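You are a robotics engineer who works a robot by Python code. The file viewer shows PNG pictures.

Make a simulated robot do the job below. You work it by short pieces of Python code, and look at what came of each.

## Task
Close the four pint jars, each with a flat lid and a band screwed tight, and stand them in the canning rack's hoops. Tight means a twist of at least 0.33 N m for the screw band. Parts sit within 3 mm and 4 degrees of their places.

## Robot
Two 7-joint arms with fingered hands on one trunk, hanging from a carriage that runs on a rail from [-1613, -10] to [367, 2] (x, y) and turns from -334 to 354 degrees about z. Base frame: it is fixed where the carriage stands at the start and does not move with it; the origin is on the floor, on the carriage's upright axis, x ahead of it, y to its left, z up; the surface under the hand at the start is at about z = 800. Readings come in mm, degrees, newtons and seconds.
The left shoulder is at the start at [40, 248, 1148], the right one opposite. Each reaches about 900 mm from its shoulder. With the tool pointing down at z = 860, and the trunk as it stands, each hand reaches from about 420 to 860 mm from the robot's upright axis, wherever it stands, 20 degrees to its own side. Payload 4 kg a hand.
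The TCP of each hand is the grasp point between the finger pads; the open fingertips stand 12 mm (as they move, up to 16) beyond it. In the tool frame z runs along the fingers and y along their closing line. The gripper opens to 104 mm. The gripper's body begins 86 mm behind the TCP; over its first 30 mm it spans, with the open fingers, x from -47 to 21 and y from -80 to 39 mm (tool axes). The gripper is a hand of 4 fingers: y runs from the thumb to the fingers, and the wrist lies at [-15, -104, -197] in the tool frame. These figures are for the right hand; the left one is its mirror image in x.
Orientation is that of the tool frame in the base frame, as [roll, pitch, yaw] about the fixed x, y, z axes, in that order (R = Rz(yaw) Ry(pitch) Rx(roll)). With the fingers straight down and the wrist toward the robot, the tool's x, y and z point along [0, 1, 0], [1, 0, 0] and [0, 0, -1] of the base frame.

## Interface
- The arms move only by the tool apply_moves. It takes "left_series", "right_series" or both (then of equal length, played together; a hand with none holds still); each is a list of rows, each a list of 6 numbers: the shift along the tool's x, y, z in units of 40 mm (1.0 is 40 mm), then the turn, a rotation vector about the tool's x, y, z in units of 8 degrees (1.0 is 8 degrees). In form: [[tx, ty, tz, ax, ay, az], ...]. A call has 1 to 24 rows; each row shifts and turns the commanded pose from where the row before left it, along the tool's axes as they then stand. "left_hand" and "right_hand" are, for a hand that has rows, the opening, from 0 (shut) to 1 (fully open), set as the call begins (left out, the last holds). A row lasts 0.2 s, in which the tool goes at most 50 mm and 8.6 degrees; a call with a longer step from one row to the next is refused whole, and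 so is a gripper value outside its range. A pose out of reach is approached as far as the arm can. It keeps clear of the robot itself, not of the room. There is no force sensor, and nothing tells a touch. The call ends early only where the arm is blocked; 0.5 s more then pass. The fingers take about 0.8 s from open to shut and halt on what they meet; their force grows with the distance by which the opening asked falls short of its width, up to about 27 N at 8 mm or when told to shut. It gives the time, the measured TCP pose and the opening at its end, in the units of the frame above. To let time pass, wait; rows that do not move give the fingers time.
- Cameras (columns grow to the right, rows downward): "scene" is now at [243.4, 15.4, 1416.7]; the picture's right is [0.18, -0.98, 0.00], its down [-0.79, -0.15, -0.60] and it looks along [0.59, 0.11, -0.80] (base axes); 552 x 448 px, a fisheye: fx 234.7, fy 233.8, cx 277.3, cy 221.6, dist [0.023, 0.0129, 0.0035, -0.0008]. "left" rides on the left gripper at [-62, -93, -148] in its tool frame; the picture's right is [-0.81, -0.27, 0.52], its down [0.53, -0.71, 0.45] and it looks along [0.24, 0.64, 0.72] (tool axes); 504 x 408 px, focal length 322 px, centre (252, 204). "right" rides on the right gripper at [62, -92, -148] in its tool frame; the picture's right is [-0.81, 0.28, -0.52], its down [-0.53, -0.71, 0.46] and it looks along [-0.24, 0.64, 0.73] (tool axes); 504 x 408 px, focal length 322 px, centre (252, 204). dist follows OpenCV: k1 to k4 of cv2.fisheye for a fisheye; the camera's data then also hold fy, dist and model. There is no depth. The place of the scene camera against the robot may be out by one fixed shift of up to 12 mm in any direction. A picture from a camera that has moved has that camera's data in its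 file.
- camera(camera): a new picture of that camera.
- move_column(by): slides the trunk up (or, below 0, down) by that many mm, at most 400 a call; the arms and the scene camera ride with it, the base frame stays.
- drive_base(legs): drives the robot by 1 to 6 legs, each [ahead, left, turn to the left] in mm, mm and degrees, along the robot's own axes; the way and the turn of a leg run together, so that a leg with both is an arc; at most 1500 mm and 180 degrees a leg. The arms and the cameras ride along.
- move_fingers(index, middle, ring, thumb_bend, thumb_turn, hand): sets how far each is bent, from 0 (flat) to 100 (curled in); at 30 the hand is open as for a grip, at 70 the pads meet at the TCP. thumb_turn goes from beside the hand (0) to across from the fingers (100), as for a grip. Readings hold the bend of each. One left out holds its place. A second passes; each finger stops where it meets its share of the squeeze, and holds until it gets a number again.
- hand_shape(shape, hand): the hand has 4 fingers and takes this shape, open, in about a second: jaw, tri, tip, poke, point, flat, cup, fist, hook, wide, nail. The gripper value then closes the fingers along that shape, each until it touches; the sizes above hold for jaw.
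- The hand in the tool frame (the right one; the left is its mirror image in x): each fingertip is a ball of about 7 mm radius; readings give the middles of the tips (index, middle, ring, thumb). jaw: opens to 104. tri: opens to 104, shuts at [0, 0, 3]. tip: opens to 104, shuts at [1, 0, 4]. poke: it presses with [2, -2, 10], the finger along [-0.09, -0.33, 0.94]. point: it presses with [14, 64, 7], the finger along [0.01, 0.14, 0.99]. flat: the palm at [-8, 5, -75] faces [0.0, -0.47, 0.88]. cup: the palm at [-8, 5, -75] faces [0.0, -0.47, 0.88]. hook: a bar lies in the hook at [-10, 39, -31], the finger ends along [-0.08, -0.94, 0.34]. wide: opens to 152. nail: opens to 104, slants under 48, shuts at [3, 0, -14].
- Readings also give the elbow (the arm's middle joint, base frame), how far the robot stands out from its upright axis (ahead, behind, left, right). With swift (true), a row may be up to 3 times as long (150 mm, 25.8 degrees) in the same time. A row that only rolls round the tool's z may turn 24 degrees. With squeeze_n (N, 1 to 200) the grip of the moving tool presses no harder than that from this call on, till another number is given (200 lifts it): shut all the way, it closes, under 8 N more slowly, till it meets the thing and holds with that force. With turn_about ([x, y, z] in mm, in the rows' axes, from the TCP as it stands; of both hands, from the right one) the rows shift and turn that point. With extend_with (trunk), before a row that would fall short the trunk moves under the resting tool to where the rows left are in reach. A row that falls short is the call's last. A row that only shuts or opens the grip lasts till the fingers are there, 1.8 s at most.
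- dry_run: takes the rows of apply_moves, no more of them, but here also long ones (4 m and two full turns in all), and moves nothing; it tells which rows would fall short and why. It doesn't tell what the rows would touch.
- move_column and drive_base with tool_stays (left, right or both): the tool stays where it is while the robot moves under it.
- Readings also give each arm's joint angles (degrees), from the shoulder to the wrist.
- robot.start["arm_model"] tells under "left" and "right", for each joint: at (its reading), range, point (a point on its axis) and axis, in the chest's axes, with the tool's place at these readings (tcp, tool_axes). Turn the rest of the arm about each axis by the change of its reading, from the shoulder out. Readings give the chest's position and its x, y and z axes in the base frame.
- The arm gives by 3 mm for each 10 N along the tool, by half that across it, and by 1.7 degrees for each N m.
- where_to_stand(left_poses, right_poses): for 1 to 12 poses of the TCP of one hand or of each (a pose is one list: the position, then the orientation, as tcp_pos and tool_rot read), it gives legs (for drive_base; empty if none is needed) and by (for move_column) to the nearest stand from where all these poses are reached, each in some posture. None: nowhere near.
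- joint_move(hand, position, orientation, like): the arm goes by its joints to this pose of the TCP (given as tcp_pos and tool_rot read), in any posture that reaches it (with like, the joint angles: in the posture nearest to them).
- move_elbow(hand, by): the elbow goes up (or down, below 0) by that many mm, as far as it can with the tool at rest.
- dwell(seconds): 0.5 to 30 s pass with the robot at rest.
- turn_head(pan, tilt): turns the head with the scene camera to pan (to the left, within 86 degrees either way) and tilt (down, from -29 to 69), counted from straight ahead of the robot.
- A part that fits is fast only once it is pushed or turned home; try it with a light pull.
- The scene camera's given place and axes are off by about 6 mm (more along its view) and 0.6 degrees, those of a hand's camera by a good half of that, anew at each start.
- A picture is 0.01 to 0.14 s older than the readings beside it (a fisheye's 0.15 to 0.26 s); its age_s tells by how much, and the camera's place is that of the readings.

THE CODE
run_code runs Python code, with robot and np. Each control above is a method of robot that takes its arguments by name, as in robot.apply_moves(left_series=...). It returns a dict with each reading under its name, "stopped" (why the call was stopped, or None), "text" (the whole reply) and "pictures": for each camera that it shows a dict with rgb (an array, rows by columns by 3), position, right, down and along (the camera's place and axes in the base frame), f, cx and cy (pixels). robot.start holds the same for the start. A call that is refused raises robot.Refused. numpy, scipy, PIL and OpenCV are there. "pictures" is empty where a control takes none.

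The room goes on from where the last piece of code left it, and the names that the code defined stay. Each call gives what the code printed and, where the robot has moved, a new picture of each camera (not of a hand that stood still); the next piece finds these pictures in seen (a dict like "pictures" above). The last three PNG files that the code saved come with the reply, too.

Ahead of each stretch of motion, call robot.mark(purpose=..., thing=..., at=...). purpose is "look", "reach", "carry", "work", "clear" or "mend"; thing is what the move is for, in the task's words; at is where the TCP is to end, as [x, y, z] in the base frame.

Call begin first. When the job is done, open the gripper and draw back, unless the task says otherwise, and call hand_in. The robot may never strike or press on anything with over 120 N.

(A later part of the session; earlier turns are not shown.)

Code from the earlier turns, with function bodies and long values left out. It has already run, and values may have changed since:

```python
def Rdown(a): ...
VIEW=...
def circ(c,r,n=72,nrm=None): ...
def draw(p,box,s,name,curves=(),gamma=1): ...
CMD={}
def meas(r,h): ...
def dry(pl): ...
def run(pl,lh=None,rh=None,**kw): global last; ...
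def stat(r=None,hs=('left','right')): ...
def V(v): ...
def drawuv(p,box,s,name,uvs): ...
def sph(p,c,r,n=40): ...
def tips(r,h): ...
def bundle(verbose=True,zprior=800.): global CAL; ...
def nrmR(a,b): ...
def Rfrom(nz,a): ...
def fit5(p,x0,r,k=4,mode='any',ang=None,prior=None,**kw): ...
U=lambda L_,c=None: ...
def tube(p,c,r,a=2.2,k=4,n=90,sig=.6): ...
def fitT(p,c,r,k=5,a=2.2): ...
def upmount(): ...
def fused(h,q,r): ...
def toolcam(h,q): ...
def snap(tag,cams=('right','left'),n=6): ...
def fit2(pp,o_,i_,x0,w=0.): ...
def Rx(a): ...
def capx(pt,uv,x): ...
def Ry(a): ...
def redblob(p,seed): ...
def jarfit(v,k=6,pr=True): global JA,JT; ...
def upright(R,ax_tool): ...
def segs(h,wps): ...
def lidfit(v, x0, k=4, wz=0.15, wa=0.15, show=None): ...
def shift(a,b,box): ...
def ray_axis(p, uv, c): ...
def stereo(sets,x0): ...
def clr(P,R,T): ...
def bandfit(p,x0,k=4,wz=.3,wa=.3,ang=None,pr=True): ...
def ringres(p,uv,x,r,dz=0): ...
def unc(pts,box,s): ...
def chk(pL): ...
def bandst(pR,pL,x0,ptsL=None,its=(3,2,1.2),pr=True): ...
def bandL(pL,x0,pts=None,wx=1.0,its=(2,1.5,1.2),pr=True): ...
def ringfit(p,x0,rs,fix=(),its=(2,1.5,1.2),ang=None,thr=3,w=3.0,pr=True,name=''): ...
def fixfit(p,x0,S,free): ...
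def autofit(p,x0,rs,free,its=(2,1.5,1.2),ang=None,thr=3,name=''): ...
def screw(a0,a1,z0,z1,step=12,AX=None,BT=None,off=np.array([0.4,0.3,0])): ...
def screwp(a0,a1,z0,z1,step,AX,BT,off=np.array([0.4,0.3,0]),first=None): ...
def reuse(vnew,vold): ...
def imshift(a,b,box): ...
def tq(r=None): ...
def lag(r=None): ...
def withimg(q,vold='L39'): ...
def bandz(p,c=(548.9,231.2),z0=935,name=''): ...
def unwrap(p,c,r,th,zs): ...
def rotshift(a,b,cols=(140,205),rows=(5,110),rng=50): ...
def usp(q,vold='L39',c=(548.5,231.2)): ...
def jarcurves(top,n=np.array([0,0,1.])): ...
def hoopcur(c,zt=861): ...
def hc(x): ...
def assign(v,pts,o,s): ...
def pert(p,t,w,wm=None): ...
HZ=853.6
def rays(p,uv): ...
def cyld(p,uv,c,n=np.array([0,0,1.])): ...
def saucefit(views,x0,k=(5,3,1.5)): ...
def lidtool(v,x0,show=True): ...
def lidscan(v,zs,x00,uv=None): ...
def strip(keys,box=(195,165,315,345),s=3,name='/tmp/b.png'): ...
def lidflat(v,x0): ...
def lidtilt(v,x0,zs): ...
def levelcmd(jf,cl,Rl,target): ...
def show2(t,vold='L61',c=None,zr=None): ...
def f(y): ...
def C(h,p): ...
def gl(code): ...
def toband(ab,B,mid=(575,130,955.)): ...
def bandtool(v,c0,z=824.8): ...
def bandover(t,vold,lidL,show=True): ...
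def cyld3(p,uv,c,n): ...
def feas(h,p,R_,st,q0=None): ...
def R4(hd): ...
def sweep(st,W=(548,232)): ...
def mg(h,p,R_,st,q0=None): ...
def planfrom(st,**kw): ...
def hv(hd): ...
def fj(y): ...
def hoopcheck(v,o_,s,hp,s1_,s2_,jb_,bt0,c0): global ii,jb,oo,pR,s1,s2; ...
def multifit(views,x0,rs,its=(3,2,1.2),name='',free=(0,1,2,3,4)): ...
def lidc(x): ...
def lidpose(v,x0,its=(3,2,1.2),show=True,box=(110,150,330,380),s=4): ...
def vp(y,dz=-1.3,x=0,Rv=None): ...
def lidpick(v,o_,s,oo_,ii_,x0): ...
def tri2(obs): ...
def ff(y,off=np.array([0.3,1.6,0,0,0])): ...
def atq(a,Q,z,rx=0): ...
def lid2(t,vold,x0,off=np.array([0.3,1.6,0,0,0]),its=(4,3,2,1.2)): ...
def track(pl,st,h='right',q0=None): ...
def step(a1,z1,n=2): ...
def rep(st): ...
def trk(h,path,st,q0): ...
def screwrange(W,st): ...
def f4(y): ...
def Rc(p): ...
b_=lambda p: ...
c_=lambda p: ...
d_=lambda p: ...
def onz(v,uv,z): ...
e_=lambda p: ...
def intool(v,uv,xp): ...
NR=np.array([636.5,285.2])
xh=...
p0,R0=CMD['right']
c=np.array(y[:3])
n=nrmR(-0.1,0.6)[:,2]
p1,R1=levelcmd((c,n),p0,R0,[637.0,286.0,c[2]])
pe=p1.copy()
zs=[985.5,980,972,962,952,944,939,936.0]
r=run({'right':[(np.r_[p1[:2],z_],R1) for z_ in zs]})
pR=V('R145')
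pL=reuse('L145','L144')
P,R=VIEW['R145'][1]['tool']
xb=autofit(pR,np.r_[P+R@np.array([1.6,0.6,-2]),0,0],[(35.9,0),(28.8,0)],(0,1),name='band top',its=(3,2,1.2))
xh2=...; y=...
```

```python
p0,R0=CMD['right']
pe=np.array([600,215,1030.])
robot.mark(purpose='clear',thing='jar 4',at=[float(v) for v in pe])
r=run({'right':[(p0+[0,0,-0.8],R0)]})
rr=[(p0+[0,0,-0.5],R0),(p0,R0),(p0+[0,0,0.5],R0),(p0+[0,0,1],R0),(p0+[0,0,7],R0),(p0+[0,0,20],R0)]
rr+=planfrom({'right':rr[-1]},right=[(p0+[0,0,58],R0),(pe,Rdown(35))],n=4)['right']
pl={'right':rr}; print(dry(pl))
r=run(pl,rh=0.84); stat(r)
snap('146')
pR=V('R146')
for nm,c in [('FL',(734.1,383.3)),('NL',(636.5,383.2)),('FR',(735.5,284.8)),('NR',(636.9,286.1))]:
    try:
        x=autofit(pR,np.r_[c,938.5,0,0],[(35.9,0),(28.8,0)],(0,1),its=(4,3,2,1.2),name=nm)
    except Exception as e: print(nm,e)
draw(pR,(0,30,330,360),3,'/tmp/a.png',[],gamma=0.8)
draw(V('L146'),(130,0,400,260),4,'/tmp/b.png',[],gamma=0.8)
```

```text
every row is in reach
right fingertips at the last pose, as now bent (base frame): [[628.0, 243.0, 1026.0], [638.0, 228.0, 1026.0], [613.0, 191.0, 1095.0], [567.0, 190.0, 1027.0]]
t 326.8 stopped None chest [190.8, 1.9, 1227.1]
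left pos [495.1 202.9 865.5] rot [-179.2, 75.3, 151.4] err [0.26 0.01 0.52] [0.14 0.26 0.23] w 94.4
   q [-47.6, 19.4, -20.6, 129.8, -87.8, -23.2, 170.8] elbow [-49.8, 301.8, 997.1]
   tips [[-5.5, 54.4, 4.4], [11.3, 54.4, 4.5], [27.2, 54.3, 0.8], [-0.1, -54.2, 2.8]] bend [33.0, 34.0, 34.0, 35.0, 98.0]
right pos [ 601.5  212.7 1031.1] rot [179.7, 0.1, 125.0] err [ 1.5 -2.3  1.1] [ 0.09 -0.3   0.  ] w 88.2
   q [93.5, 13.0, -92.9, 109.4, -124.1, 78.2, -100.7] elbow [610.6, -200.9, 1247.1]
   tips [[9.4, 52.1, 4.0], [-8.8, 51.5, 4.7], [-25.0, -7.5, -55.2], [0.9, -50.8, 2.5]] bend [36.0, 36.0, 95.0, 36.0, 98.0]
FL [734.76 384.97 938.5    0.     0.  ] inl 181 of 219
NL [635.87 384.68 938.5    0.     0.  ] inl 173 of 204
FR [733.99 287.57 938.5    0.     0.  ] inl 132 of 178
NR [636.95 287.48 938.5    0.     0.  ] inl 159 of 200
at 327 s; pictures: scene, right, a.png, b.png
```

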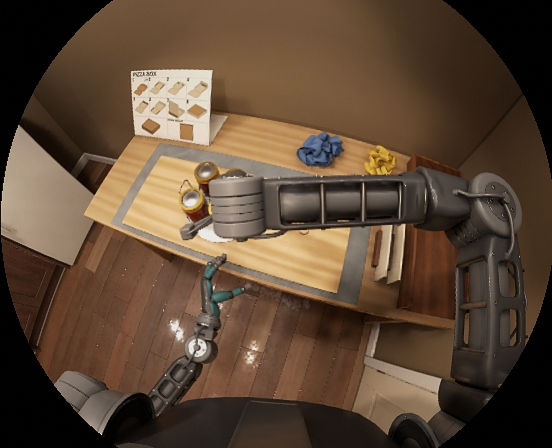

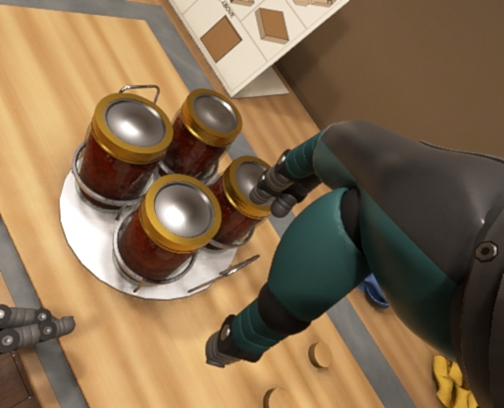

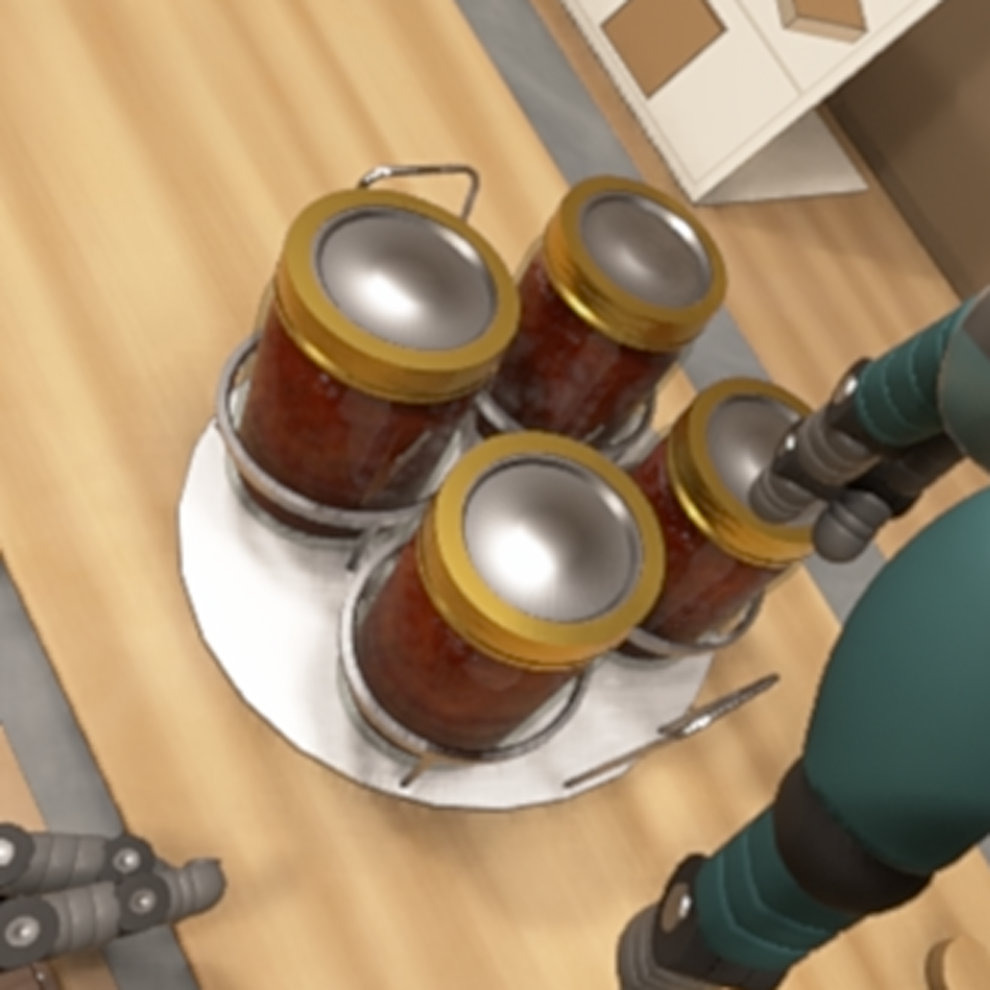

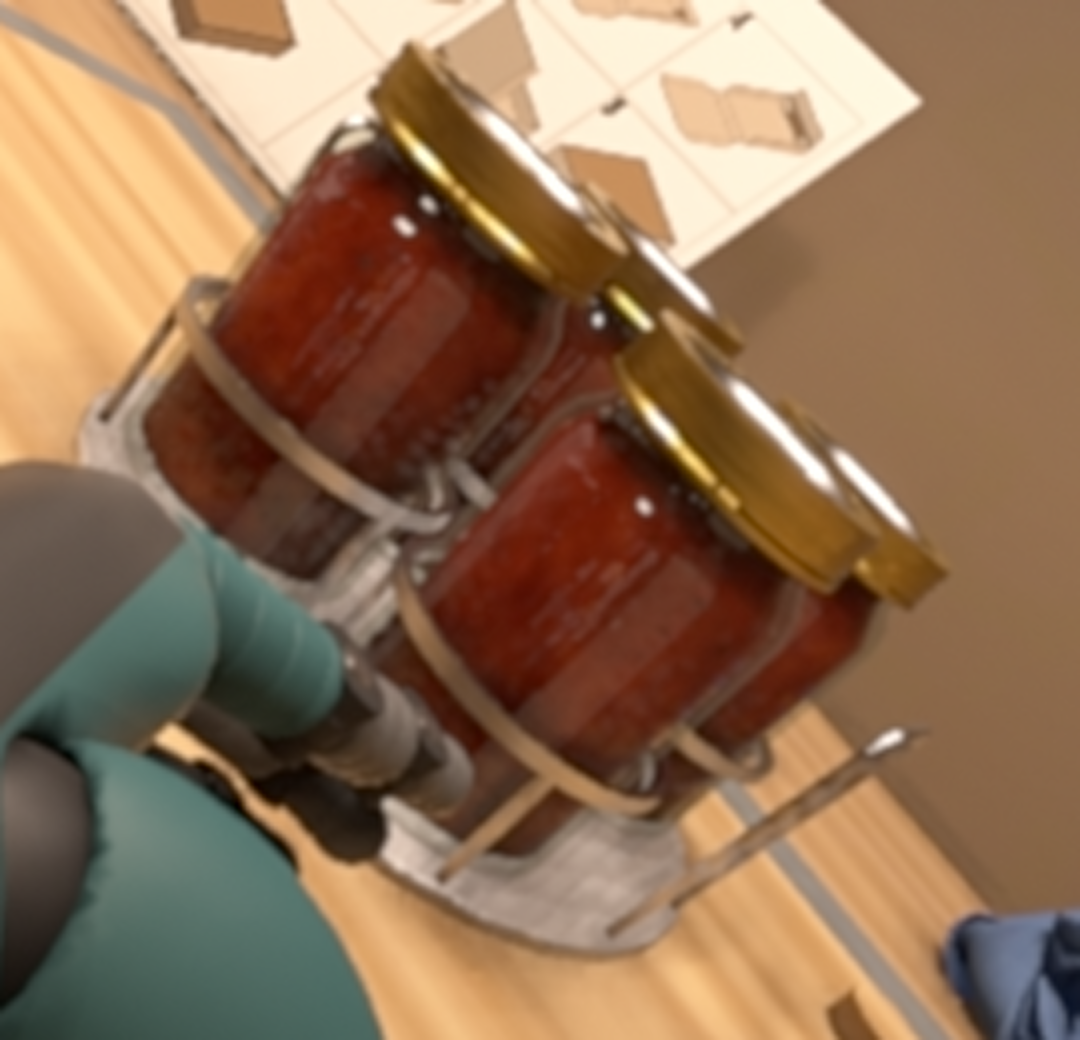

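Request:
hand_in()

```text
Handed in.
```

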